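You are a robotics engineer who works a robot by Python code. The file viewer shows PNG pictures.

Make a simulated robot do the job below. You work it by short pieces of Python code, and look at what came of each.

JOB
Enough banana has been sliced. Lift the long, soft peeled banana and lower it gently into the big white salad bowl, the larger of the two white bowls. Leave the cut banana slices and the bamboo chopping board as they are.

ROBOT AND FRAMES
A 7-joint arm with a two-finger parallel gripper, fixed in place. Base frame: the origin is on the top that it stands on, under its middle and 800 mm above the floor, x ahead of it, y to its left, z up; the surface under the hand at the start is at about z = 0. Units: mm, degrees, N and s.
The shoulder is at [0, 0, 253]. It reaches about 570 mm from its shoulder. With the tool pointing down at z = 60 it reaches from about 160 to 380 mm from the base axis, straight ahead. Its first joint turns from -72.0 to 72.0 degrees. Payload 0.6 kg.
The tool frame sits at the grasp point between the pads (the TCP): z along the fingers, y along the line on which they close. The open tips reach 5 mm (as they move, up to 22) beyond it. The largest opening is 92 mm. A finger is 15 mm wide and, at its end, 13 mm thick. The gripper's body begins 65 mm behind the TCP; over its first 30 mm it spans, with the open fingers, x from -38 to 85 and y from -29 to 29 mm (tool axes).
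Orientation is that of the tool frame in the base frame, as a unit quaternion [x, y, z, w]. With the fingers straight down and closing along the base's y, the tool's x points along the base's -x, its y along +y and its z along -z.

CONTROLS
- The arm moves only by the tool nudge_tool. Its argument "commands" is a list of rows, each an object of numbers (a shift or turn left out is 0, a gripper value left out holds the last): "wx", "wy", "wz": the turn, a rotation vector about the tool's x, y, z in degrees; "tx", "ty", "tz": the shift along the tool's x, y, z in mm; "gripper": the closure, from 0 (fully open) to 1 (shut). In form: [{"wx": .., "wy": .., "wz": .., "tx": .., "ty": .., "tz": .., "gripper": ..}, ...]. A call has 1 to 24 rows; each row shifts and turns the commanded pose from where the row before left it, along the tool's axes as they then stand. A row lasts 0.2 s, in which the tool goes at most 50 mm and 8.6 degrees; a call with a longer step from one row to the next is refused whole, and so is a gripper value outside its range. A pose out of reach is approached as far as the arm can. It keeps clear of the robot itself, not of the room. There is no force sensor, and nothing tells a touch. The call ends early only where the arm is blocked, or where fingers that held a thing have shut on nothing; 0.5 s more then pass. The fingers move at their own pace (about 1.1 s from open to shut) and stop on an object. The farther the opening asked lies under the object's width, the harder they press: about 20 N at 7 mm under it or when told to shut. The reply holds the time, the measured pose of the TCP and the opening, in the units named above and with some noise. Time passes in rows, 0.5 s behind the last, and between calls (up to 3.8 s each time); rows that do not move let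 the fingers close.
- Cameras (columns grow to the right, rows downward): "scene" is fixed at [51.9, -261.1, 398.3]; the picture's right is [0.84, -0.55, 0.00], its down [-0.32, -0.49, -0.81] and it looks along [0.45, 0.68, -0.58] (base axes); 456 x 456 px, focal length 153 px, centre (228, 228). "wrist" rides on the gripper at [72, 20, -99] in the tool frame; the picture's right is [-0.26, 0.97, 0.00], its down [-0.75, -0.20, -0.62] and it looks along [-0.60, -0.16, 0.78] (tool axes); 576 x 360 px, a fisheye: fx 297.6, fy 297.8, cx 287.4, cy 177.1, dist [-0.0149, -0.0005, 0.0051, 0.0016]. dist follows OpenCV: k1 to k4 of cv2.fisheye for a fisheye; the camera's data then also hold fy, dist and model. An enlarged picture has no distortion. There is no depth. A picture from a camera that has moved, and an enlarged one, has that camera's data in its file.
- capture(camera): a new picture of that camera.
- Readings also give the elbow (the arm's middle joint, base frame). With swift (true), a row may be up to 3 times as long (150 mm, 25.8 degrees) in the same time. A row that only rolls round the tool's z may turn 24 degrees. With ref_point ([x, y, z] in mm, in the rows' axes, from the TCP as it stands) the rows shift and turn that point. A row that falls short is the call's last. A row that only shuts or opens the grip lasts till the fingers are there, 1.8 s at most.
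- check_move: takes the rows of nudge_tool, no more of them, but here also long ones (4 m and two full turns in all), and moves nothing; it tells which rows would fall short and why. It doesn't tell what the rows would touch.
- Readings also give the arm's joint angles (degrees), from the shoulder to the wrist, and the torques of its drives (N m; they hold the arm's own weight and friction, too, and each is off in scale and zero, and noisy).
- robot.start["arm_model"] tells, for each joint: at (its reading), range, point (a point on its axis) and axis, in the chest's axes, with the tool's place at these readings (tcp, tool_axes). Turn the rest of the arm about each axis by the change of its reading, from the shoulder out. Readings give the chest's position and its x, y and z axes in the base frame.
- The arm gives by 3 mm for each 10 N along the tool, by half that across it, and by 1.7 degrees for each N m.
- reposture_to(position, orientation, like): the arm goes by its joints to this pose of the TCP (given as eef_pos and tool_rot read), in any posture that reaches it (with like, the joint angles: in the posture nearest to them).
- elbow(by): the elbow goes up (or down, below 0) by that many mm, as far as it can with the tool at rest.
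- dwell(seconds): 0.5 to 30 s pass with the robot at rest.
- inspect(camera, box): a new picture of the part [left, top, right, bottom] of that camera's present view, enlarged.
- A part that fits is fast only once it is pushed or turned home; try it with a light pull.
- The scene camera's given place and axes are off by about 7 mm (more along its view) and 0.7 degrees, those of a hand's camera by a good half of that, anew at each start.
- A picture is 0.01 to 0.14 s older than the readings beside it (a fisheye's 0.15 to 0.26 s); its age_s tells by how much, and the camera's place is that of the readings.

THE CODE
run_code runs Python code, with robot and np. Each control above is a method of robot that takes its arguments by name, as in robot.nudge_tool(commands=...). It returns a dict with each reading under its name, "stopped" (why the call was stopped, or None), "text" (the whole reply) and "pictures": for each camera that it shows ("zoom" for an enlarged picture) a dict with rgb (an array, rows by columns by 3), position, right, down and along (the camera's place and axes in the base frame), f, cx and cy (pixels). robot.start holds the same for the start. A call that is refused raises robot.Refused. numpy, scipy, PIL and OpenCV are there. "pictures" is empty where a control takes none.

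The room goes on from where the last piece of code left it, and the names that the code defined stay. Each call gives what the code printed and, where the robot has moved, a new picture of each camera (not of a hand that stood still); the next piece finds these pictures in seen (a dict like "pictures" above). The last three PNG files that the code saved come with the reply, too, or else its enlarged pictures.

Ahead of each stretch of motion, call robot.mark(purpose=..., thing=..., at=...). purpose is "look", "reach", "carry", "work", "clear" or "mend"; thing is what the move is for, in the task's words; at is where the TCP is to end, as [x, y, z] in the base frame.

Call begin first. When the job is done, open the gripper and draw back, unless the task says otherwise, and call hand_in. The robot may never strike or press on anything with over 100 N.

Request:
begin()

```text
The code runs in /workdir/runs/start0.
time_s: 0.0
eef_pos: [250.6, -45.6, 291.3]
tool_rot: [0.0, 1.0, 0.0, -0.001]
opening: 92.3
joint angles: [10.4, 14.2, 0.0, 69.5, 0.0, 96.3, -10.4]
joint torques: [-0.12, -3.48, 0.04, -2.02, -0.01, -0.02, 0.0]
elbow: [67.2, -12.3, 432.9]
chest position: [1.2, 0.2, 253.9]
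chest axes: [[1.0, 0.0004, 0.0], [-0.0004, 1.0, 0.0], [0.0, 0.0, 1.0]]
at 0 s; pictures: scene, wrist
```

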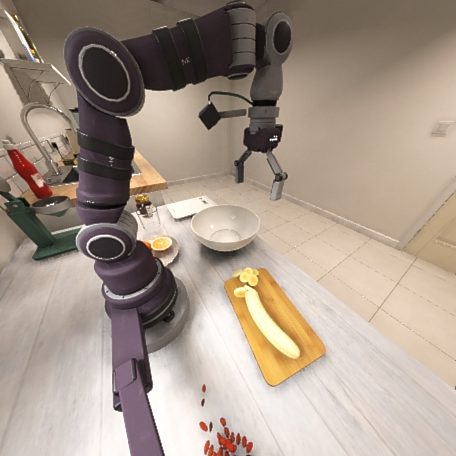

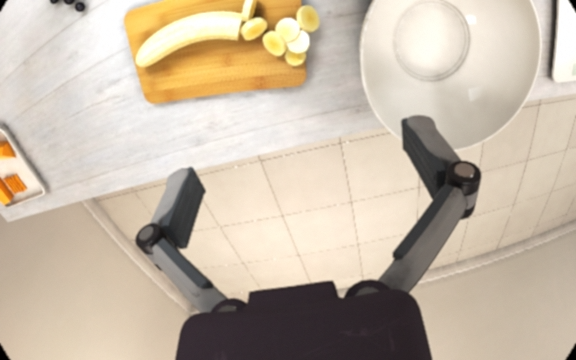

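```python
s=robot.start
print(s.keys())
print(s['arm_model'])
for k,p in s['pictures'].items():
    print(k,{a:b for a,b in p.items() if a!='rgb'})
z1=robot.inspect(camera='scene',box=[210,250,340,390])
z2=robot.inspect(camera='scene',box=[120,170,280,290])
z3=robot.inspect(camera='wrist',box=[110,0,340,120])
for z in (z1,z2,z3):
    for k,p in z['pictures'].items():
        print(k,p['rgb'].shape,{a:b for a,b in p.items() if a!='rgb'})
```

```text
dict_keys(['stopped', 'text', 'time_s', 'eef_pos', 'tool_rot', 'opening', 'joint angles', 'joint torques', 'elbow', 'chest position', 'chest axes', 'pictures', 'arm_model'])
{'at': [10.38, 14.18, 0.01, 69.51, 0.0, 96.3, -10.39], 'range': [[-69.0, 69.0], [-84.0, 118.0], [-147.0, 147.0], [2.0, 147.0], [-84.0, 84.0], [-115.0, 115.0], [-172.0, 172.0]], 'point': [[0.0, 0.0, -103.0], [0.0, 0.0, 0.0], [13.7, -2.5, 55.3], [67.4, -12.3, 178.7], [204.6, -37.4, 216.8], [250.7, -45.9, 222.0], [250.7, -45.9, 164.0]], 'axis': [[0.0, 0.0, -1.0], [0.1802, 0.9836, 0.0], [0.241, -0.0441, 0.9695], [0.18, 0.9837, 0.0001], [0.108, -0.0197, -0.994], [0.18, 0.9837, 0.0001], [0.0, 0.0001, -1.0]], 'slides': [False, False, False, False, False, False, False], 'tcp': [250.7, -45.9, 38.0], 'tool_axes': [[-1.0, -0.0004, 0.0], [-0.0004, 1.0, 0.0001], [0.0, 0.0001, -1.0]]}
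scene {'position': array([  51.9, -261.1,  398.3]), 'right': array([ 0.8358, -0.549 ,  0.    ]), 'down': array([-0.3192, -0.4859, -0.8137]), 'along': array([ 0.4467,  0.68  , -0.5814]), 'f': 152.8, 'cx': 228.0, 'cy': 228.0, 'age_s': 0.028}
wrist {'position': array([179.3, -26.4, 390. ]), 'right': array([ 2.618e-01,  9.651e-01, -1.000e-04]), 'down': array([ 0.7543, -0.2047,  0.6238]), 'along': array([ 0.602 , -0.1634, -0.7816]), 'f': 297.6, 'cx': 287.4, 'cy': 177.1, 'fy': 297.8, 'dist': array([-0.0149, -0.0005,  0.0051,  0.0016]), 'model': 'fisheye', 'age_s': 0.223}
zoom (456, 456, 3) {'position': array([  51.9, -261.1,  398.3]), 'right': array([ 0.8358, -0.549 ,  0.    ]), 'down': array([-0.3192, -0.4859, -0.8137]), 'along': array([ 0.4467,  0.68  , -0.5814]), 'f': 497.7, 'cx': 74.9, 'cy': -71.7, 'age_s': 0.028}
zoom (456, 456, 3) {'position': array([  51.9, -261.1,  398.3]), 'right': array([ 0.8358, -0.549 ,  0.    ]), 'down': array([-0.3192, -0.4859, -0.8137]), 'along': array([ 0.4467,  0.68  , -0.5814]), 'f': 435.5, 'cx': 307.8, 'cy': 222.3, 'age_s': 0.028}
zoom (576, 576, 3) {'position': array([179.3, -26.4, 390. ]), 'right': array([ 2.618e-01,  9.651e-01, -1.000e-04]), 'down': array([ 0.7543, -0.2047,  0.6238]), 'along': array([ 0.602 , -0.1634, -0.7816]), 'f': 570.5, 'cx': 458.8, 'cy': 572.9, 'age_s': 0.223}
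at 0 s; pictures: 002_zoom.png, 003_zoom.png, 004_zoom.png
```

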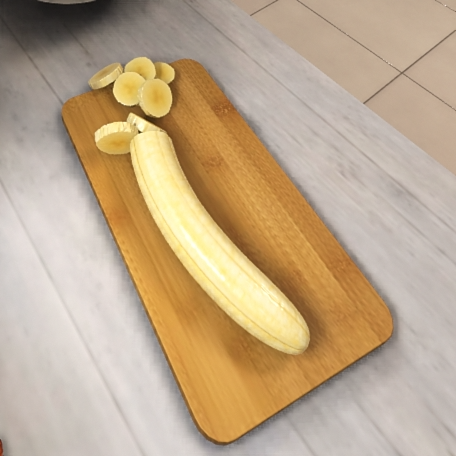

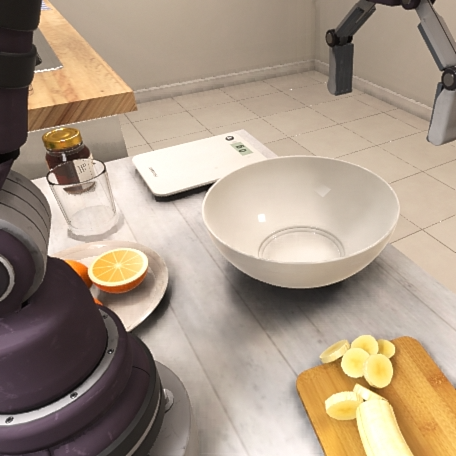

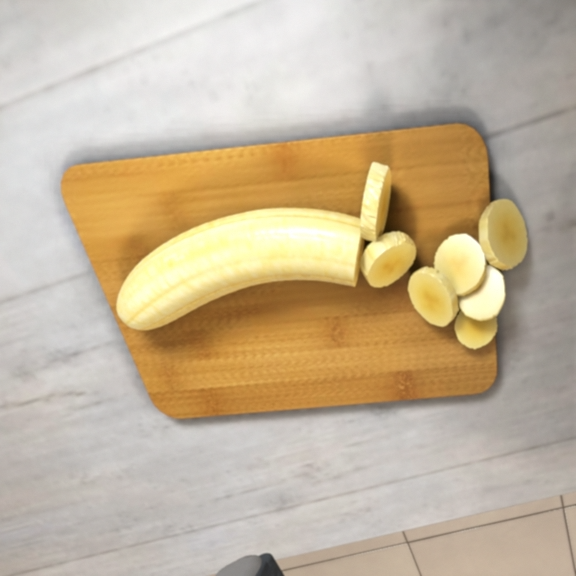

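```python
Z1=z1['pictures']['zoom'];Z2=z2['pictures']['zoom'];Z3=z3['pictures']['zoom']
z4=robot.inspect(camera='wrist',box=[340,0,576,170]);Z4=z4['pictures']['zoom']
z5=robot.inspect(camera='scene',box=[0,130,220,350]);Z5=z5['pictures']['zoom']
z6=robot.inspect(camera='scene',box=[140,306,290,456]);Z6=z6['pictures']['zoom']
```

```text
at 0 s; pictures: 005_zoom.png, 006_zoom.png, 007_zoom.png
```

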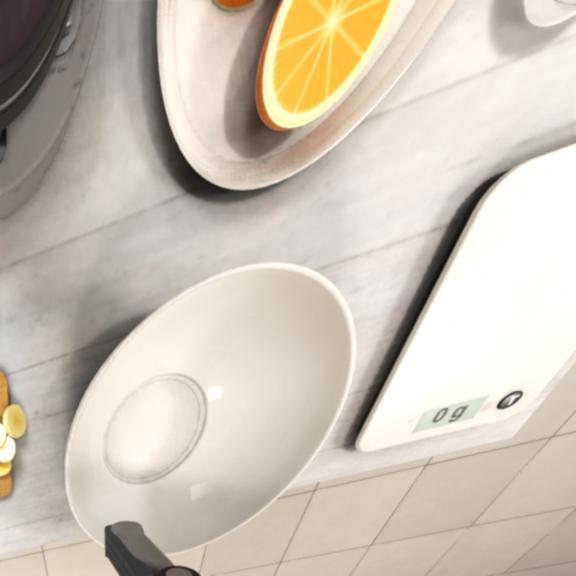

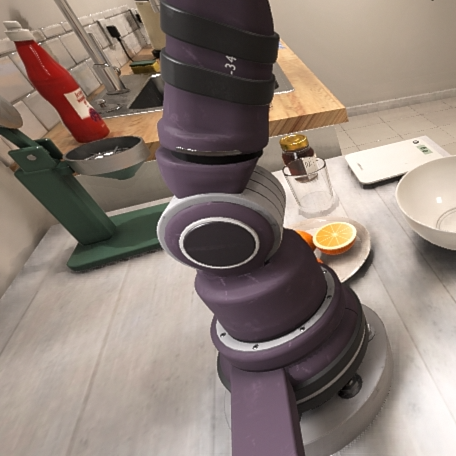

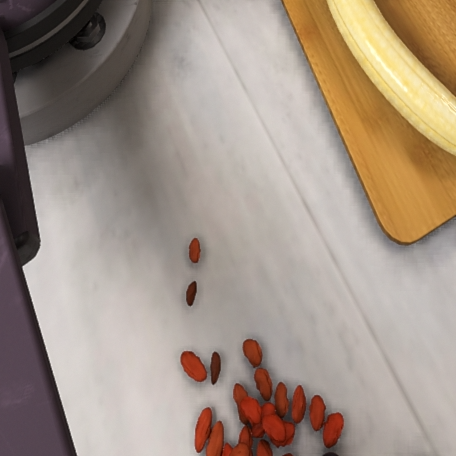

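```python
import cv2
from scipy.spatial.transform import Rotation as R
from scipy.optimize import least_squares
from PIL import Image, ImageDraw
def ray(p,u,v):
    if p.get('model')=='fisheye':
        K=np.array([[p['f'],0,p['cx']],[0,p['fy'],p['cy']],[0,0,1]])
        x,y=cv2.fisheye.undistortPoints(np.array([[[u,v]]],float),K,np.array(p['dist'],float))[0,0]
    else:
        x=(u-p['cx'])/p['f'];y=(v-p['cy'])/p['f']
    d=x*np.array(p['right'])+y*np.array(p['down'])+np.array(p['along'])
    return np.array(p['position'],float),d/np.linalg.norm(d)
def onz(p,u,v,z):
    o,d=ray(p,u,v);return o+d*(z-o[2])/d[2]
def proj(p,P):
    P=np.atleast_2d(P)-p['position']
    c=np.stack([P@p['right'],P@p['down'],P@p['along']],1)
    if p.get('model')=='fisheye':
        r=np.hypot(c[:,0],c[:,1]);th=np.arctan2(r,c[:,2]);k=p['dist']
        td=th*(1+k[0]*th**2+k[1]*th**4+k[2]*th**6+k[3]*th**8)
        return np.stack([p['cx']+p['f']*td*c[:,0]/r,p['cy']+p['fy']*td*c[:,1]/r],1)
    return np.stack([p['cx']+p['f']*c[:,0]/c[:,2],p['cy']+p['f']*c[:,1]/c[:,2]],1)
def tri(*obs):
    A=np.zeros((3,3));b=np.zeros(3);rs=[]
    for p,u,v in obs:
        o,d=ray(p,u,v);M=np.eye(3)-np.outer(d,d);A+=M;b+=M@o;rs.append((o,M))
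    X=np.linalg.solve(A,b)
    return X.round(1),[round(float(np.linalg.norm(M@(X-o))),1) for o,M in rs]
np.set_printoptions(suppress=True,precision=1)
print('corner near right',tri((Z1,218,442),(Z3,65,169)))
print('corner far right',tri((Z1,393,330),(Z3,168,416)))
print('corner near left',tri((Z1,64,103),(Z3,479,130)))
print('corner far left',tri((Z1,196,61),(Z3,493,389)))
print('slice',tri((Z1,156,98),(Z3,432,297)))
print('slice',tri((Z1,129,88),(Z3,460,263)))
print('knot',tri((Z1,224,109),(Z3,405,385)))
print('knot',tri((Z1,211,161),(Z3,337,330)))
print('cut top',tri((Z1,148,132),(Z3,360,245)))
print('tip',tri((Z1,303,347),(Z3,123,318)))
for n,Z in (('a',Z1),('b',Z3),('c',Z2)):
    Image.fromarray(Z['rgb']).resize((Z['rgb'].shape[1]*2,)*2,Image.BICUBIC).save(n+'.png')
```

```text
corner near right (array([ 148. , -252.1,   -6.2]), [6.3, 6.3])
corner far right (array([ 291.3, -281.5,  -14.2]), [1.4, 1.4])
corner near left (array([191.8, -20.1,   2.1]), [5.4, 5.4])
corner far left (array([337.5, -45. , -12.6]), [5.0, 5.0])
slice (array([262.2, -67.2,   9.6]), [4.4, 4.4])
slice (array([248.4, -45.5,  10.2]), [4.2, 4.2])
knot (array([ 315. , -103.6,   -5.4]), [4.3, 4.3])
knot (array([ 266.7, -133.9,   -1.3]), [3.7, 3.7])
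cut top (array([223.4, -97. ,  29.3]), [6.0, 6.0])
tip (array([ 220.2, -254.3,   14.5]), [1.9, 1.9])
at 0 s; pictures: a.png, b.png, c.png
```

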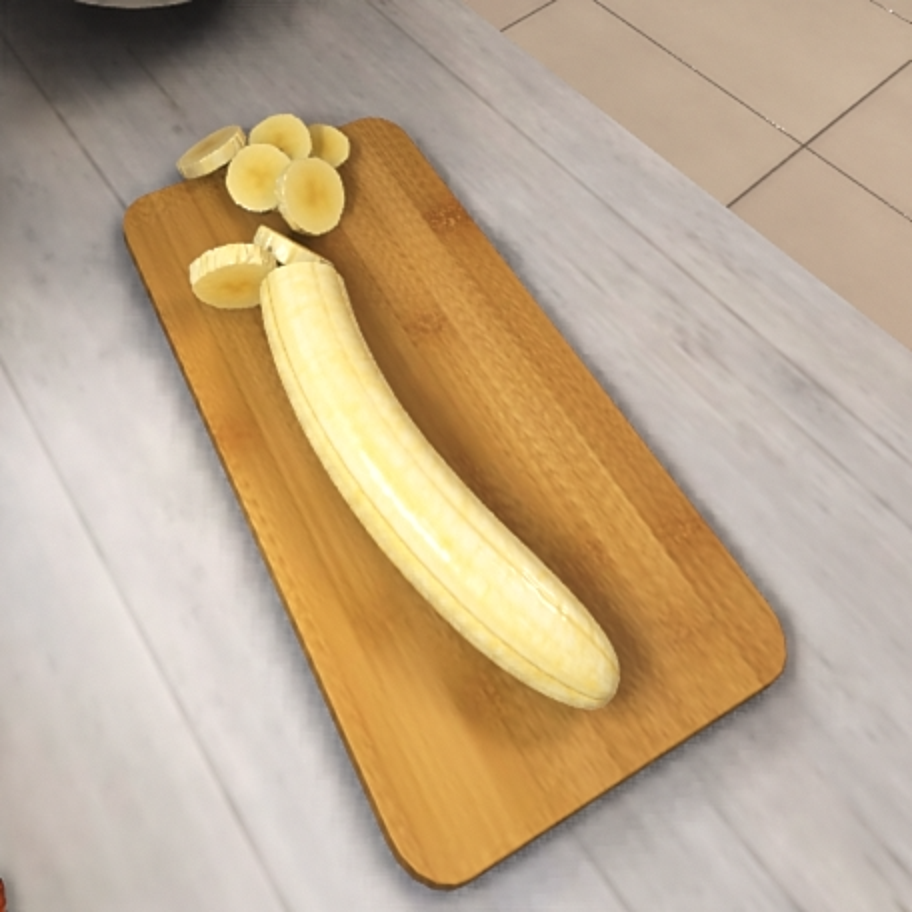

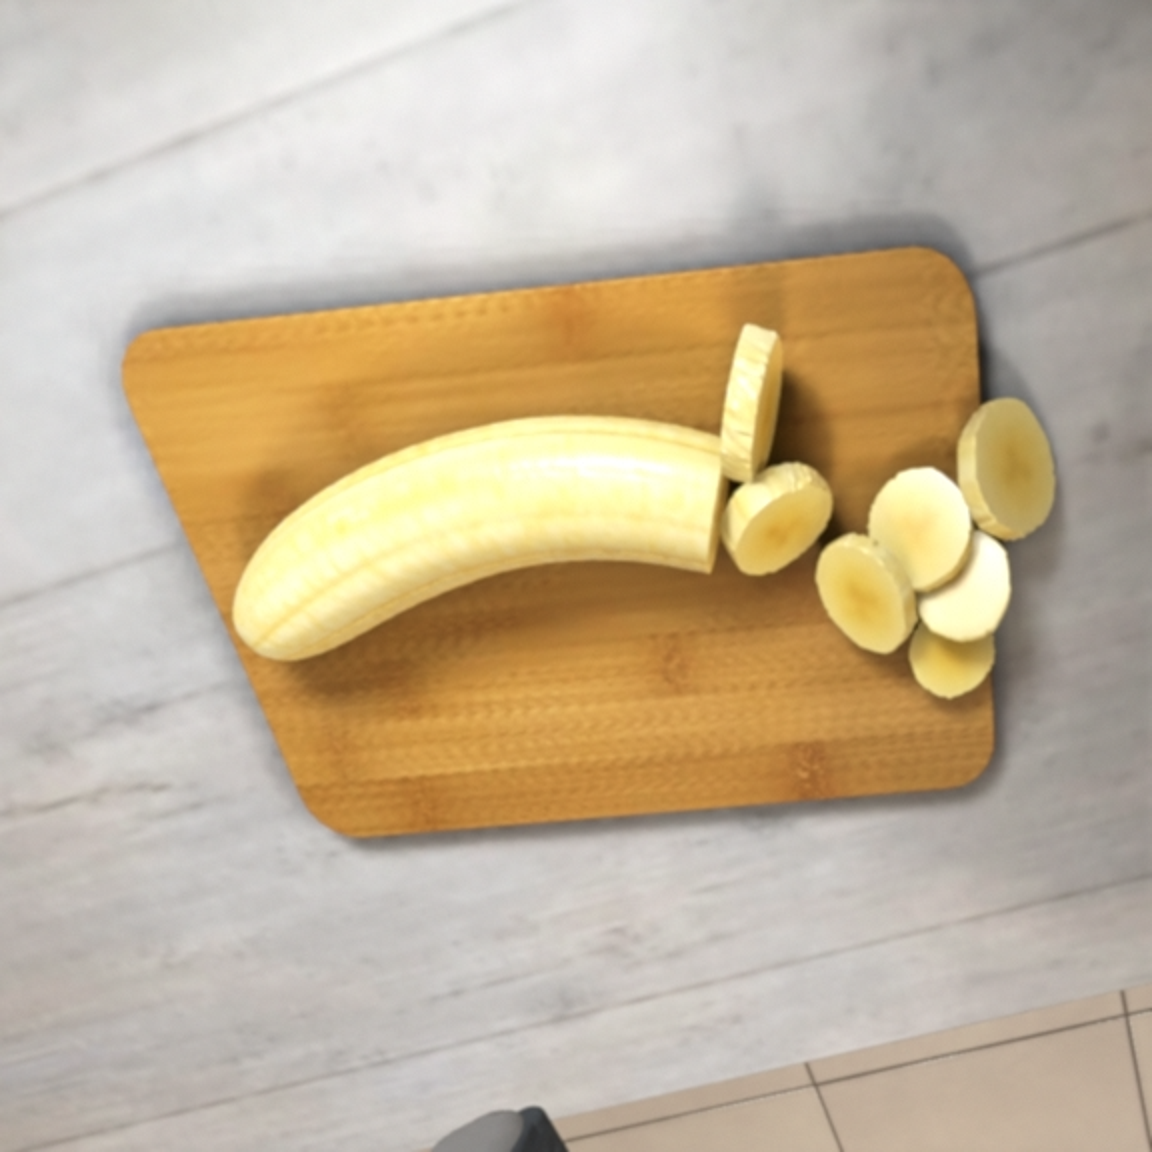

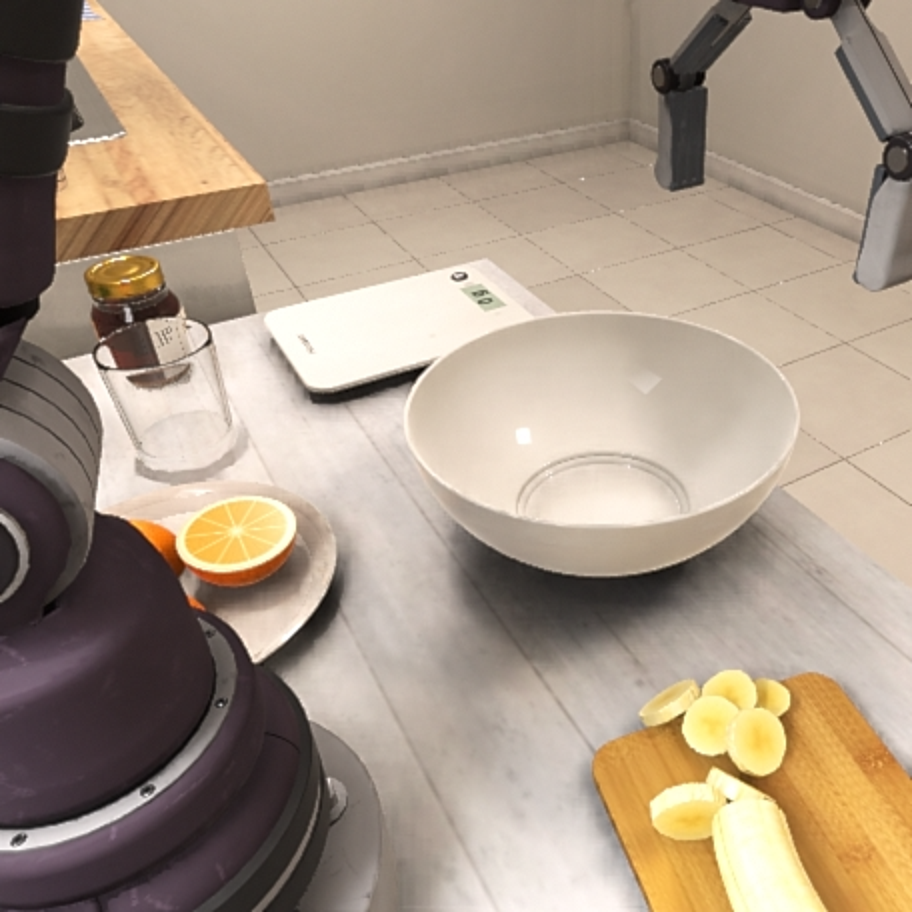

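```python
def ortho(p,z,x0,x1,y0,y1,sc=3,grid=20):
    # up = +x, left=+y
    xs=np.arange(x1,x0,-1/sc);ys=np.arange(y1,y0,-1/sc)
    Y,X=np.meshgrid(ys,xs)
    uv=proj(p,np.stack([X.ravel(),Y.ravel(),np.full(X.size,z)],1)).reshape(*X.shape,2).astype(np.float32)
    im=cv2.remap(np.ascontiguousarray(p['rgb']),uv[...,0],uv[...,1],cv2.INTER_CUBIC)
    I=Image.fromarray(im);d=ImageDraw.Draw(I,'RGBA')
    for x in range(int(np.ceil(x0/grid)*grid),x1,grid):
        d.line([0,(x1-x)*sc,I.width,(x1-x)*sc],fill=(0,0,255,60));d.text((2,(x1-x)*sc),str(x),fill=(255,0,0,255))
    for y in range(int(np.ceil(y0/grid)*grid),y1,grid):
        d.line([(y1-y)*sc,0,(y1-y)*sc,I.height],fill=(0,0,255,60));d.text(((y1-y)*sc,2),str(y),fill=(255,0,0,255))
    return I
ortho(Z1,25,130,340,-300,0).save('a.png');ortho(Z3,25,130,340,-300,0).save('b.png')
W0=s['pictures']['wrist'];S0=s['pictures']['scene']
rimS=np.array([(404,420),(420,376),(470,341),(540,317),(610,311),(690,323),(760,356),(798,412),(780,465),(720,507),(610,527),(520,520),(440,480)])/2
rimW=[(65,470),(80,404),(130,335),(200,284),(275,262),(330,283),(356,345),(343,410),(300,474),(240,526),(180,553),(85,532)]
def fitc(P):
    r=least_squares(lambda q:np.hypot(P[:,0]-q[0],P[:,1]-q[1])-q[2],[P[:,0].mean(),P[:,1].mean(),100]);return r.x,round(np.std(r.fun),2)
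for z in (60,70,80,90,100,110):
    print(z,fitc(np.array([onz(Z2,u,v,z) for u,v in rimS])),fitc(np.array([onz(Z4,u,v,z) for u,v in rimW])))
print(onz(Z4,155,428,8),onz(Z2,302,254,8))
print(proj(Z2,[[250.6,-45.6+46+6,286],[250.6,-45.6-46-6,286]])*2)
print(proj(W0,[[250.6,-45.6+46+6,286],[250.6,-45.6-46-6,286]]))
```

```text
60 (array([333.6, 186. , 139.5]), np.float64(1.06)) (array([311.2, 169.4, 140.8]), np.float64(1.11))
70 (array([325.3, 172.8, 135.3]), np.float64(1.03)) (array([307.2, 163.5, 136.6]), np.float64(1.08))
80 (array([316.9, 159.6, 131.2]), np.float64(1.0)) (array([303.2, 157.6, 132.3]), np.float64(1.04))
90 (array([308.6, 146.4, 127.1]), np.float64(0.96)) (array([299.2, 151.6, 128. ]), np.float64(1.01))
100 (array([300.3, 133.1, 123. ]), np.float64(0.93)) (array([295.2, 145.7, 123.8]), np.float64(0.98))
110 (array([292. , 119.9, 118.8]), np.float64(0.9)) (array([291.2, 139.8, 119.5]), np.float64(0.94))
[290. 151.   8.] [303.1 136.1   8. ]
[[665.4 180.1]
 [866.2 275.5]]
[[405.5 135.3]
 [182.6 184.4]]
at 0 s; pictures: a.png, b.png
```

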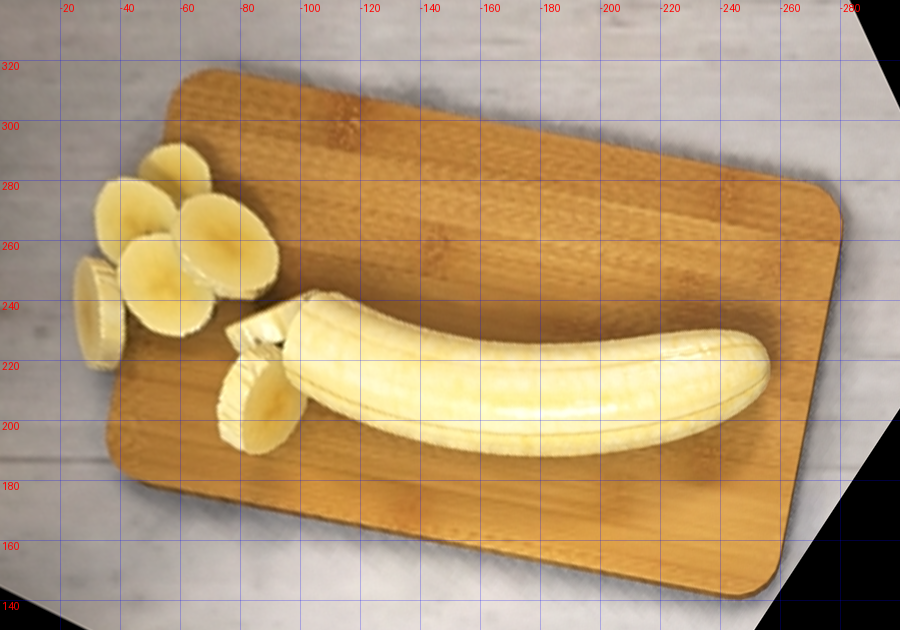

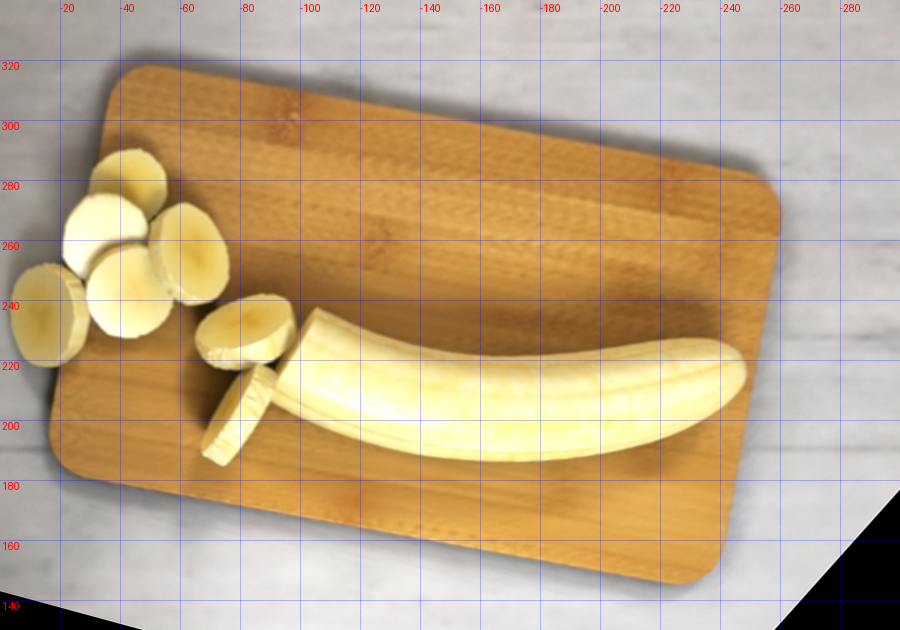

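```python
def Rdown(az):  # az: azimuth of tool x in the base
    a=np.radians(az);x=np.array([np.cos(a),np.sin(a),0]);z=np.array([0,0,-1.]);return R.from_matrix(np.stack([x,np.cross(z,x),z],1))
state={'p':np.array(s['eef_pos'],float),'R':R.from_quat(s['tool_rot'])}
def rows_for(poses,grips=None):
    p,Q=state['p'],state['R'];rows=[]
    for i,(p1,Q1) in enumerate(poses):
        t=Q.inv().apply(np.array(p1)-p);w=(Q.inv()*Q1).as_rotvec(degrees=True)
        r=dict(zip(('tx','ty','tz','wx','wy','wz'),map(float,[*t,*w])))
        if grips is not None and grips[i] is not None:r['gripper']=float(grips[i])
        rows.append(r);p,Q=np.array(p1,float),Q1
    return rows
def ease(n):
    t=np.arange(1,n+1)/n;return t*t*(3-2*t)
def line(p1,Q1,n):
    p,Q=state['p'],state['R'];w=(Q.inv()*Q1).as_rotvec()
    return [(p+(np.array(p1)-p)*e,Q*R.from_rotvec(w*e)) for e in ease(n)]
def go(poses,grips=None):
    r=robot.nudge_tool(commands=rows_for(poses,grips))
    print(r['text'])
    state['p']=np.array(r['eef_pos'],float);state['R']=R.from_quat(r['tool_rot']);return r
P=line([205,-171,115],Rdown(90),17)
print(robot.check_move(commands=rows_for(P))['text'])
print(robot.check_move(commands=rows_for(P+[([205,-171,30],Rdown(90)),([205,-171,170],Rdown(90)),([270,0,180],Rdown(120)),([297,148,170],Rdown(150)),([297,148,40],Rdown(150))]))['text'])
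```

```text
every row is in reach
every row is in reach
at 0 s; pictures: scene, wrist
```

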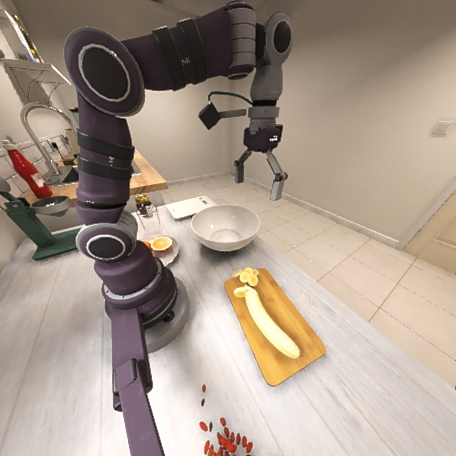

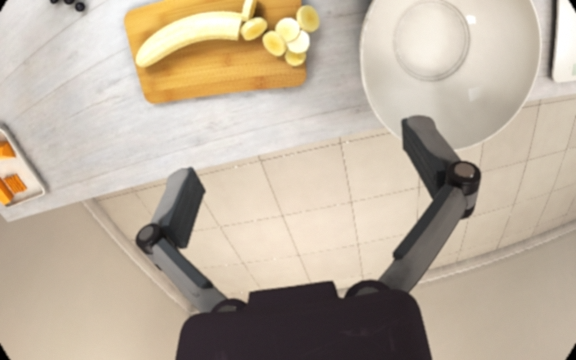

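```python
robot.mark(purpose='reach',thing='peeled banana',at=[205,-171,115])
r1=go(P,[0.35]*len(P))
W1=robot.capture(camera='wrist')['pictures']['wrist']
ZA=robot.inspect(camera='wrist',box=[150,0,450,260])['pictures']['zoom']
ZB=robot.inspect(camera='scene',box=[210,230,370,390])['pictures']['zoom']
```

```text
time_s: 4.0
eef_pos: [204.2, -170.0, 113.7]
tool_rot: [0.706, 0.708, 0.0, 0.0]
opening: 59.7
joint angles: [45.7, 28.7, 8.9, 103.5, 6.4, 47.9, 47.2]
joint torques: [-0.24, -3.58, 0.11, -2.0, -0.02, 0.04, -0.04]
elbow: [79.7, -78.7, 408.3]
joints allow a turn about the tool's z of: [140.0, -240.0]
chest position: [1.2, 0.2, 253.9]
chest axes: [[1.0, 0.0, 0.0], [0.0, 1.0, 0.0], [0.0, 0.0, 1.0]]
at 4 s; pictures: scene, wrist, 013_zoom.png, 014_zoom.png
```

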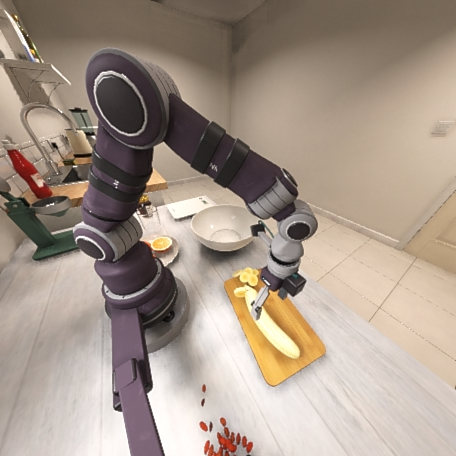

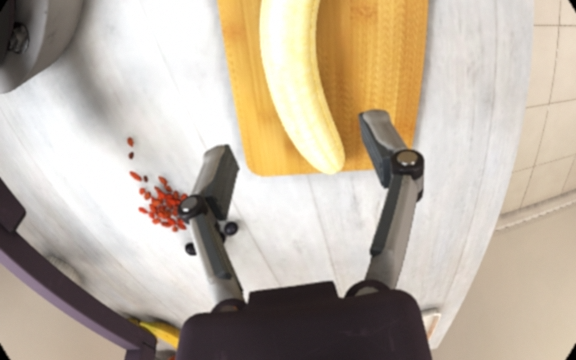

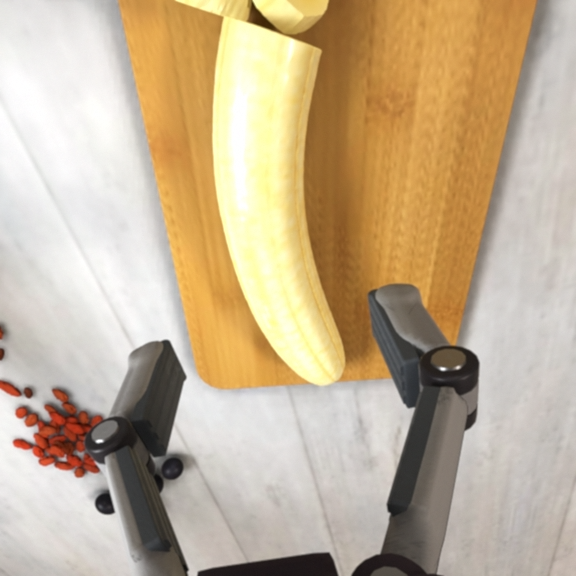

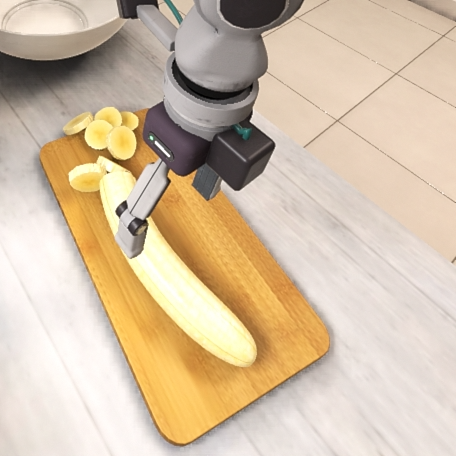

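```python
print({a:b for a,b in ZA.items() if a!='rgb'})
ZC=robot.inspect(camera='wrist',box=[190,0,450,180])['pictures']['zoom']
print({a:b for a,b in ZC.items() if a!='rgb'})
ortho(Z1,6,130,350,-300,0).save('a.png');ortho(Z3,6,130,350,-300,0).save('b.png');ortho(ZC,6,130,350,-300,0).save('c.png')
```

```text
{'position': array([224.4, -98.6, 213.1]), 'right': array([ 1. , -0.3,  0. ]), 'down': array([-0.2, -0.8,  0.6]), 'along': array([-0.2, -0.6, -0.8]), 'f': 443.8, 'cx': 257.7, 'cy': 389.5, 'age_s': 0.22}
{'position': array([224.4, -98.6, 213.1]), 'right': array([ 1. , -0.3,  0. ]), 'down': array([-0.2, -0.8,  0.6]), 'along': array([-0.2, -0.6, -0.8]), 'f': 519.4, 'cx': 203.6, 'cy': 487.6, 'age_s': 0.22}
at 4 s; pictures: a.png, b.png, c.png
```

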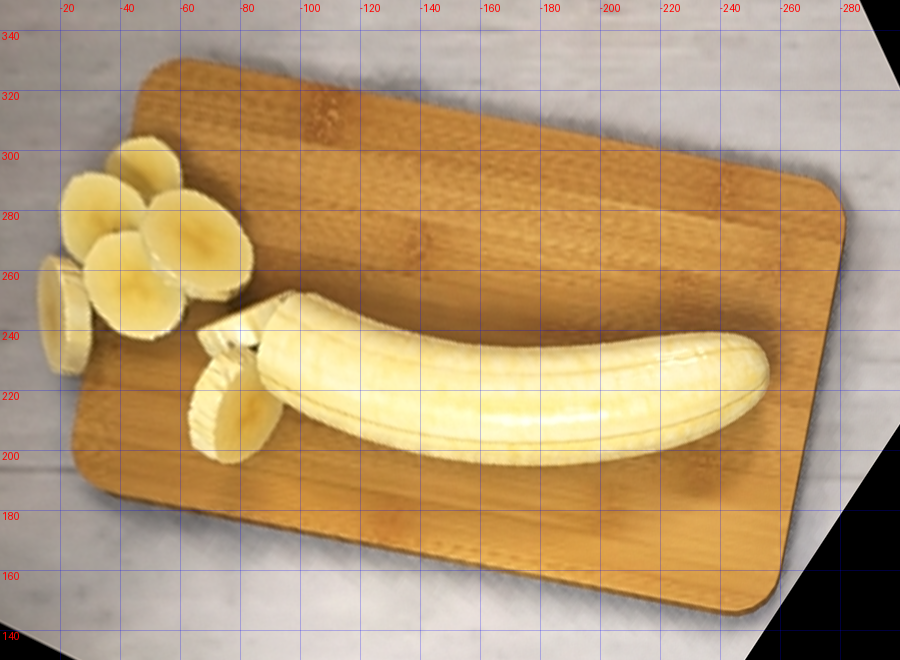

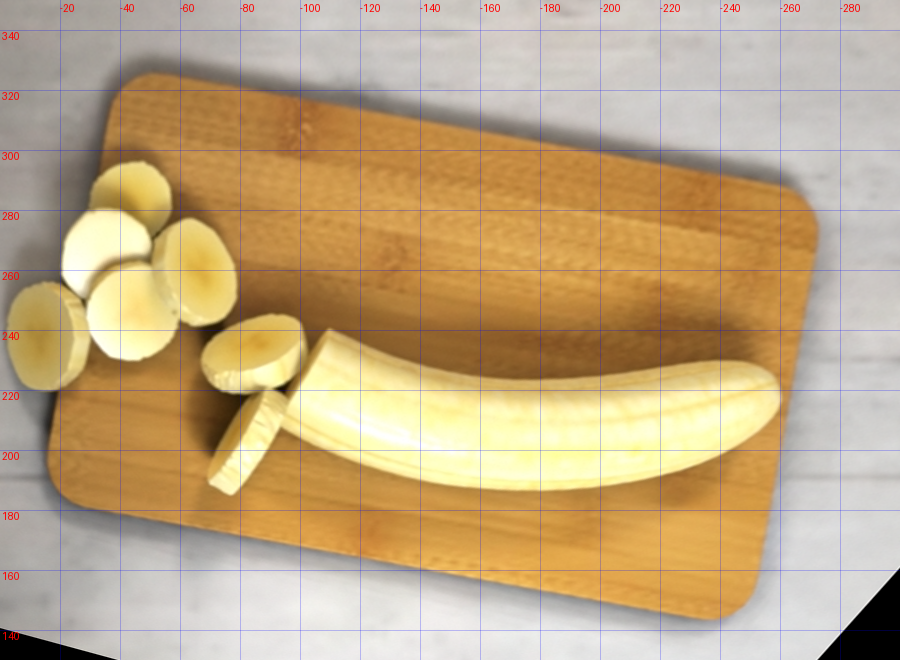

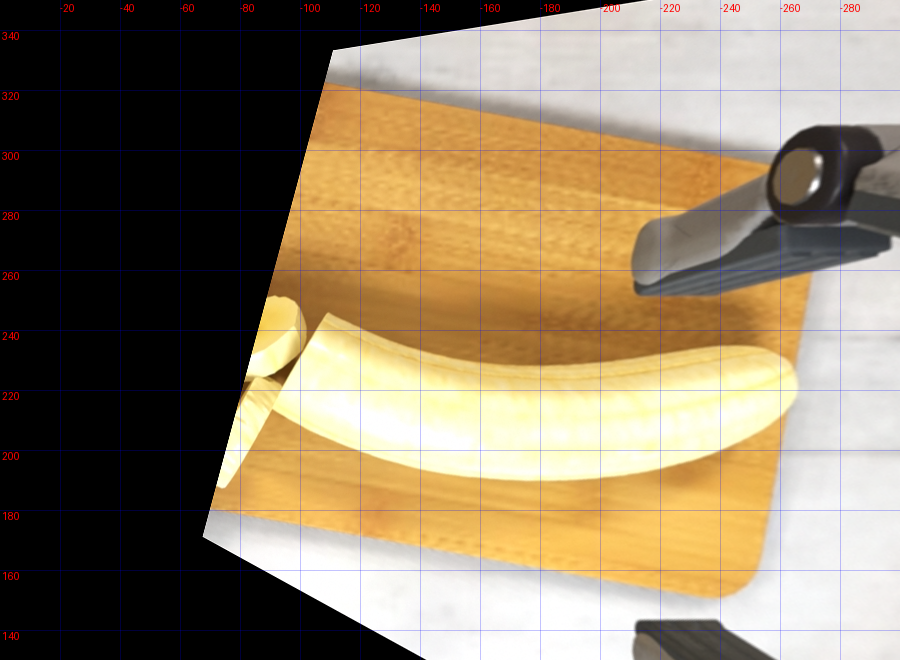

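```python
F1=robot.inspect(camera='wrist',box=[170,130,270,230])['pictures']['zoom']
F2=robot.inspect(camera='wrist',box=[340,100,440,200])['pictures']['zoom']
F3=robot.inspect(camera='scene',box=[238,255,314,331])['pictures']['zoom']
```

```text
at 4 s; pictures: 017_zoom.png, 018_zoom.png, 019_zoom.png
```

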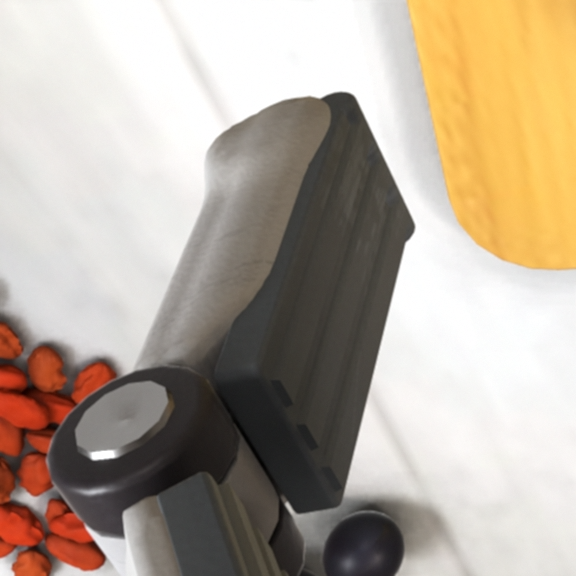

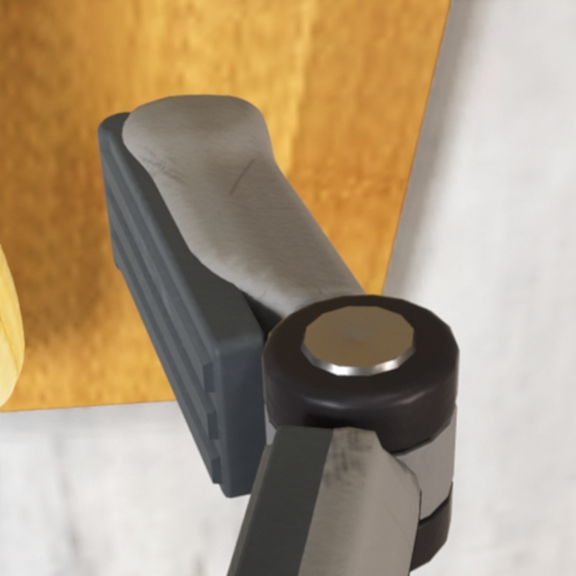

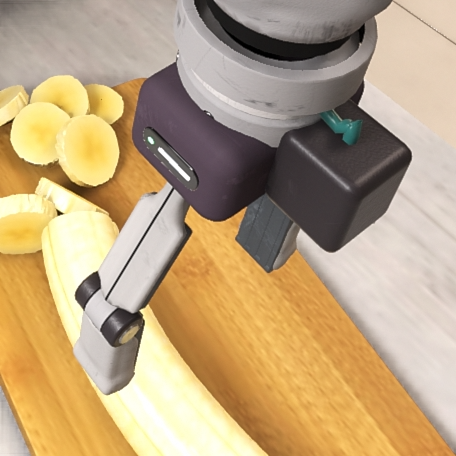

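```python
def orth_raw(p,z,x0,x1,y0,y1,sc=2):
    xs=np.arange(x1,x0,-1/sc);ys=np.arange(y1,y0,-1/sc);Y,X=np.meshgrid(ys,xs)
    uv=proj(p,np.stack([X.ravel(),Y.ravel(),np.full(X.size,z)],1)).reshape(*X.shape,2).astype(np.float32)
    return cv2.remap(np.ascontiguousarray(p['rgb']),uv[...,0],uv[...,1],cv2.INTER_CUBIC)
T0=(np.array(s['eef_pos'],float),R.from_quat(s['tool_rot']));T1=(np.array(r1['eef_pos'],float),R.from_quat(r1['tool_rot']))
def corr(p,q):
    B=np.stack([p['right'],p['down'],p['along']],1);o=dict(p)
    o['position']=p['position']+B@q[:3];B2=B@R.from_rotvec(q[3:6],degrees=True).as_matrix()
    o['right'],o['down'],o['along']=B2.T;return o
# board outline in each view
def outline(p):
    h=cv2.cvtColor(np.ascontiguousarray(p['rgb']),cv2.COLOR_RGB2HSV)
    m=((h[...,1]>95)&(h[...,0]>10)&(h[...,0]<35)&(h[...,2]>70)).astype(np.uint8)
    cs=cv2.findContours(m,cv2.RETR_EXTERNAL,cv2.CHAIN_APPROX_NONE)[0]
    return np.concatenate([c[:,0] for c in cs if cv2.contourArea(c)>1500]).astype(float)
def onz_many(p,uv,z):
    d=((uv[:,0]-p['cx'])/p['f'])[:,None]*p['right']+((uv[:,1]-p['cy'])/p['f'])[:,None]*p['down']+p['along']
    return p['position']+d*((z-p['position'][2])/d[:,2])[:,None]
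def sdf(P,b):
    c,sn=np.cos(np.radians(b[2])),np.sin(np.radians(b[2]));d=P[:,:2]-b[:2]
    q=np.abs(np.stack([d@[c,sn],d@[-sn,c]],1))-(b[3:5]-b[5])
    return np.linalg.norm(np.maximum(q,0),axis=1)+np.minimum(q.max(1),0)-b[5]
outs={}
for n,p in (('Z1',Z1),('Z3',Z3),('ZA',ZA)):
    uv=outline(p);uv=uv[(uv.min(1)>2)&(uv.max(1)<p['rgb'].shape[0]-3)]
    Pp=onz_many(p,uv,6);b=np.array([238,-147,-10,73,120,15.])
    k=np.abs(sdf(Pp,b))<9
    r=least_squares(lambda b_:np.r_[sdf(Pp[k],b_),0.05*(b_-b)],b,loss='cauchy',f_scale=.5)
    k=np.abs(sdf(Pp,r.x))<1.0;outs[n]=uv[k][::6];print(n,r.x,k.sum())
def o2px(p,u,v):return proj(p,[350-v/3,-u/3,6])[0]
knots=[[(Z1,0,o2px(Z1,418,247)),(Z3,1,o2px(Z3,392,265)),(ZC,1,o2px(ZC,401,243))],
       [(Z1,0,o2px(Z1,391,527)),(Z3,1,o2px(Z3,367,538)),(ZC,1,o2px(ZC,376,515))]]
fing=[(F1,1,(352,92),(1,-1)),(F1,1,(416,232),(-1,-1)),(F2,1,(97,120),(1,1)),(F2,1,(113,266),(-1,1)),(F3,0,(270,273),(-1,1)),(F3,0,(235,238),(1,1))]
rimS=np.array(rimS);rimW=np.array(rimW,float)
def res(x,verbose=False):
    qs=[x[0:6],x[6:12]];b=x[12:18];zb,zt,hw=x[18:21];bw=x[21:25]
    r=[qs[0]/[4,4,6,.4,.4,.4],qs[1]/[2.3,2.3,3,.25,.25,.25],[(hw-7.5)/.5]]
    for n,p,c in (('Z1',Z1,0),('Z3',Z3,1),('ZA',ZA,1)):
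        e=sdf(onz_many(corr(p,qs[c]),outs[n],zb),b);r.append(e/0.7*np.sqrt(6/len(e)))
    for kn in knots:
        Pk=np.array([onz(corr(p,qs[c]),*uv,zb)[:2] for p,c,uv in kn]);r.append((Pk-Pk.mean(0)).ravel()/1.0)
    for p,c,uv,(a,b_) in fing:
        X=T1[0]+T1[1].apply([a*hw,b_*29.85,zt]);o,d=ray(corr(p,qs[c]),*uv);r.append(np.cross(X-o,d)/(0.4 if c else 0.8))
    for p,c,uv in ((Z2,0,rimS),(Z4,1,rimW)):
        Pp=onz_many(corr(p,qs[c]),uv,bw[2]);r.append((np.hypot(*(Pp[:,:2]-bw[:2]).T)-bw[3])/2)
    if verbose:
        for a in r:print(np.round(np.sqrt(np.sum(np.square(a))),2),end=' ')
    return np.concatenate(r)
x0=np.r_[np.zeros(12),238,-147,-10,73,120,15,6,15,7.5,297,148,95,126]
sol=least_squares(res,x0);x=sol.x;sd=np.sqrt(np.diag(np.linalg.inv(sol.jac.T@sol.jac)))
np.set_printoptions(precision=2)
print('scene',x[:6],'wrist',x[6:12]);print('board',x[12:18],sd[12:18],'zb,zt,hw',x[18:21],sd[18:21],'bowl',x[21:],sd[21:]);res(x,True)
qS,qW=x[:6],x[6:12]
zc=x[18]+17
ortho(corr(Z1,qS),zc,160,280,-280,-60,4,10).save('a.png');ortho(corr(Z3,qW),zc,160,280,-280,-60,4,10).save('b.png');ortho(corr(ZC,qW),zc,160,280,-280,-60,4,10).save('c.png')
```

```text
Z1 [ 237.8 -153.   -10.9   74.1  120.1   16.7] 848
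Z3 [ 234.8 -143.9  -10.3   73.5  120.1   16.7] 1120
ZA [ 241.4 -146.2  -10.3   73.   118.7   16.2] 890
scene [-2.68  0.96  2.82  0.26 -0.35 -0.32] wrist [-5.13  1.74  1.28 -0.15  0.08  0.29]
board [ 236.53 -147.72  -10.52   73.51  119.72   16.37] [0.37 0.59 0.26 0.45 0.67 1.87] zb,zt,hw [ 5.97 14.84  7.66] [2.84 2.4  0.2 ] bowl [299.57 143.77  96.39 125.38] [1.48 1.98 3.26 0.9 ]
1.59 2.74 0.32 1.63 1.15 1.4 2.14 1.0 0.34 0.2 0.55 0.16 0.9 0.99 2.13 2.04
at 4 s; pictures: a.png, b.png, c.png
```

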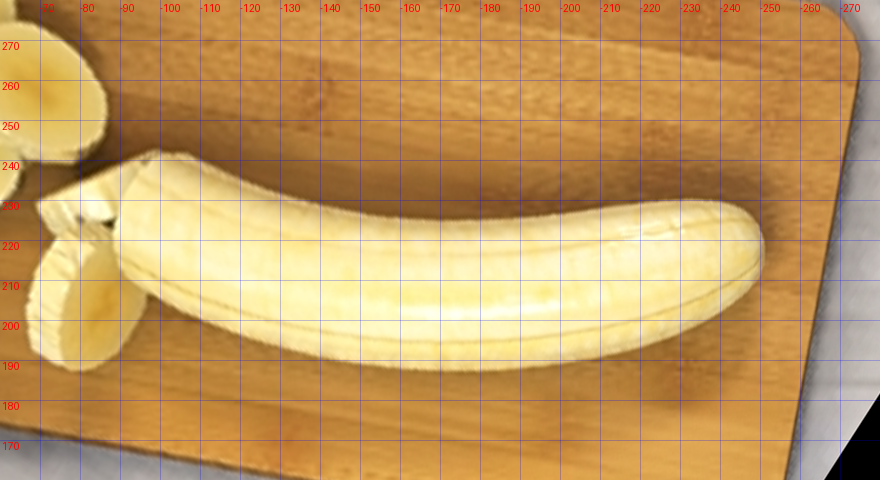

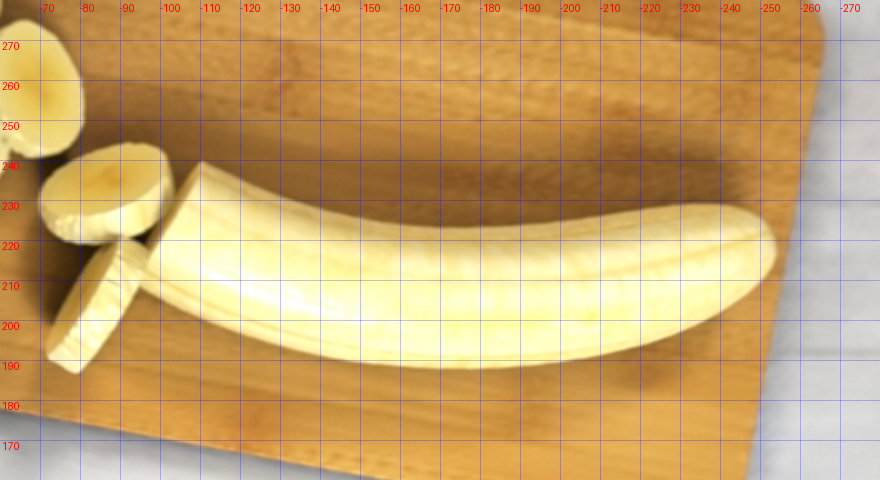

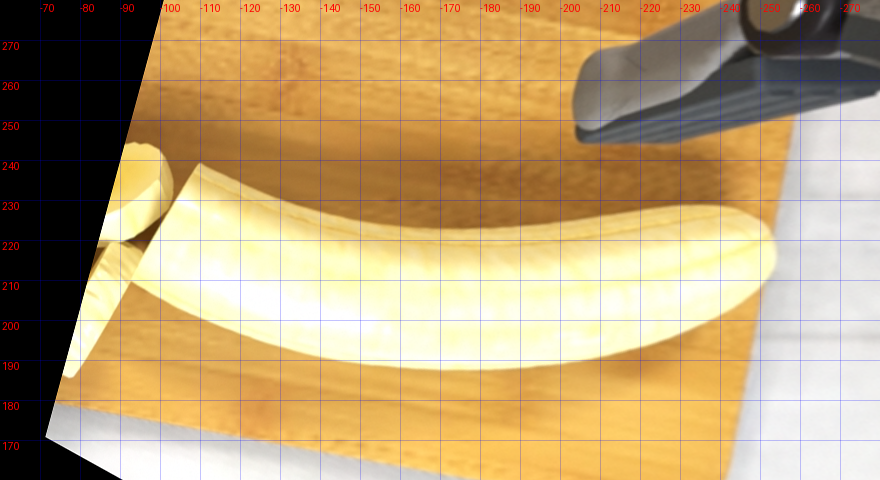

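```python
robot.mark(purpose='reach',thing='peeled banana',at=[205.6,-172,32])
P=line([205.6,-172,32],Rdown(89),9)
r2=go(P,[0.46]*len(P))
ZD=robot.inspect(camera='wrist',box=[190,20,410,240])['pictures']['zoom']
ZE=robot.inspect(camera='scene',box=[222,270,312,360])['pictures']['zoom']
```

```text
time_s: 6.1
eef_pos: [205.8, -173.4, 32.1]
tool_rot: [0.712, 0.702, 0.0, -0.001]
opening: 50.1
joint angles: [44.8, 46.6, 7.6, 102.7, 6.5, 30.9, 48.0]
joint torques: [-0.25, -4.13, 0.35, -1.09, -0.05, -0.11, 0.03]
elbow: [112.0, -110.0, 368.0]
joints allow a turn about the tool's z of: [140.0, -240.0]
chest position: [1.2, 0.2, 253.9]
chest axes: [[1.0, 0.0, 0.0], [0.0, 1.0, 0.0], [0.0, 0.0, 1.0]]
at 6 s; pictures: scene, wrist, 021_zoom.png, 022_zoom.png
```

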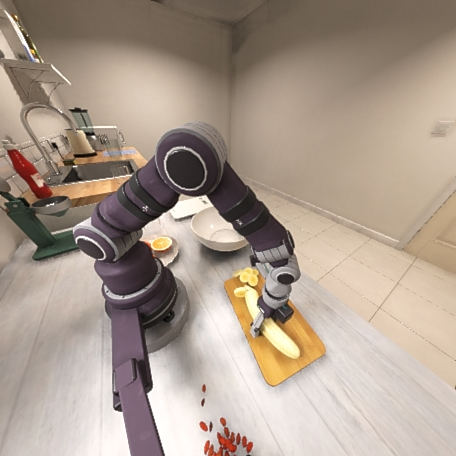

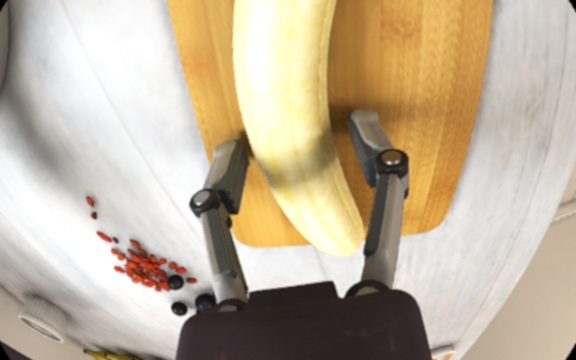

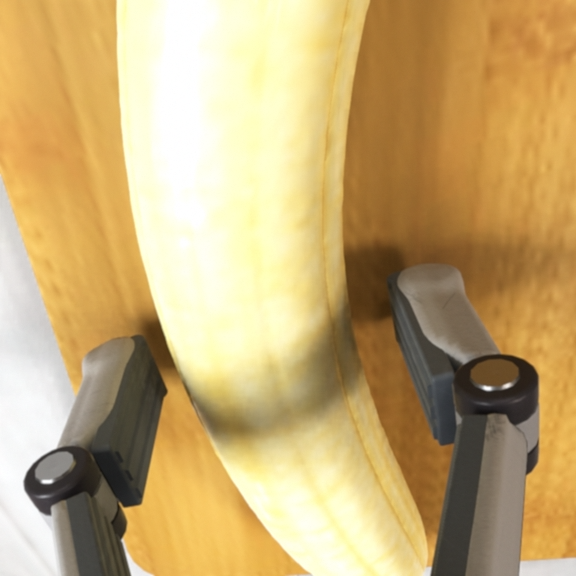

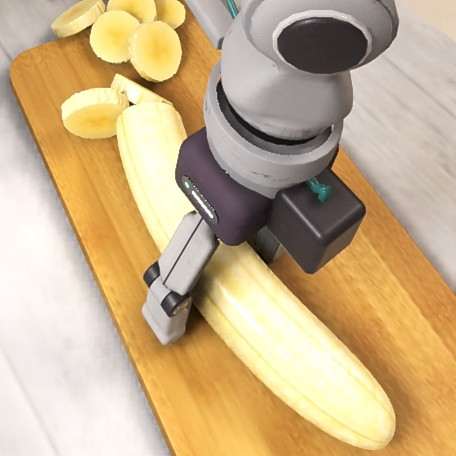

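```python
ortho(corr(ZD,qW),23,165,250,-230,-130,8,5).save('a.png')
for nm,p in (('ZD',ZD),('ZC',ZC),('Z3',Z3)):
    im=orth_raw(corr(p,qW),23,180,230,-176,-170,10).astype(float).mean(1)
    g=np.diff(cv2.GaussianBlur(im[:,1][:,None],(1,9),0)[:,0]);xs=230-(np.arange(len(g))+.5)/10
    a=xs[30+np.argmax(g[30:110])];b=xs[390+np.argmin(g[390:460])];print(nm,a,b,a-b,(a+b)/2)
```

```text
ZD 221.35 187.85 33.5 204.6
ZC 222.85 187.65 35.19999999999999 205.25
Z3 223.25 188.05 35.19999999999999 205.65
at 6 s; pictures: a.png
```

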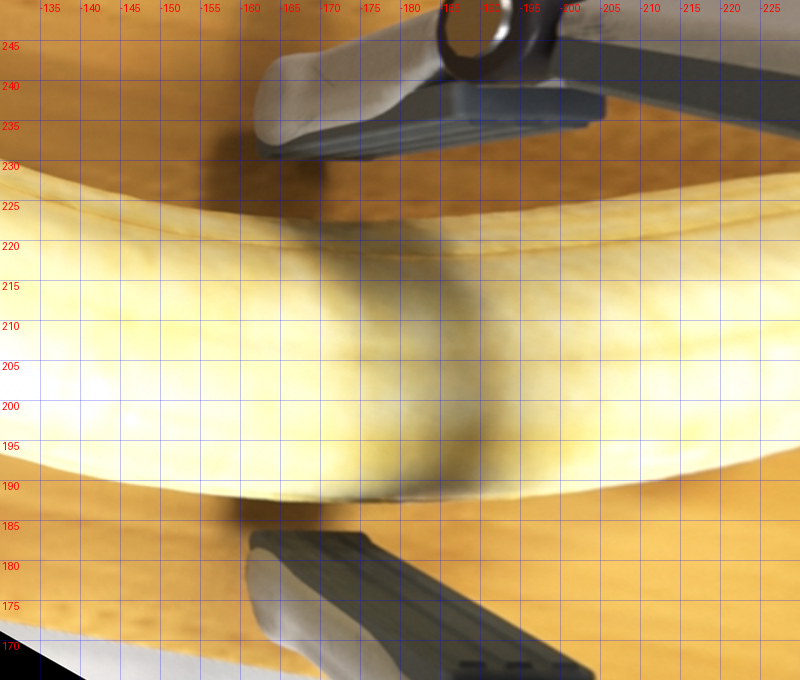

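```python
r3=robot.nudge_tool(commands=[{'gripper':0.53,'ty':-0.3,'tz':0.3},{'gripper':0.59,'ty':-0.3,'tz':0.3},{'gripper':0.648}]);print(r3['text'])
state['p']=np.array(r3['eef_pos'],float);state['R']=R.from_quat(r3['tool_rot'])
ZF=robot.inspect(camera='wrist',box=[190,20,410,240])['pictures']['zoom']
ZG=robot.inspect(camera='scene',box=[222,270,312,360])['pictures']['zoom']
```

```text
time_s: 8.4
eef_pos: [205.6, -173.4, 31.8]
tool_rot: [0.713, 0.701, 0.0, 0.003]
opening: 32.8
joint angles: [44.9, 46.4, 7.6, 103.3, 6.4, 30.1, 48.0]
joint torques: [-0.19, -4.16, 0.19, -1.26, 0.0, 0.0, 0.01]
elbow: [112.0, -105.9, 367.1]
joints allow a turn about the tool's z of: [140.0, -240.0]
chest position: [1.2, 0.2, 253.9]
chest axes: [[1.0, 0.0, 0.0], [0.0, 1.0, 0.0], [0.0, 0.0, 1.0]]
at 8 s; pictures: scene, wrist, 025_zoom.png, 026_zoom.png
```

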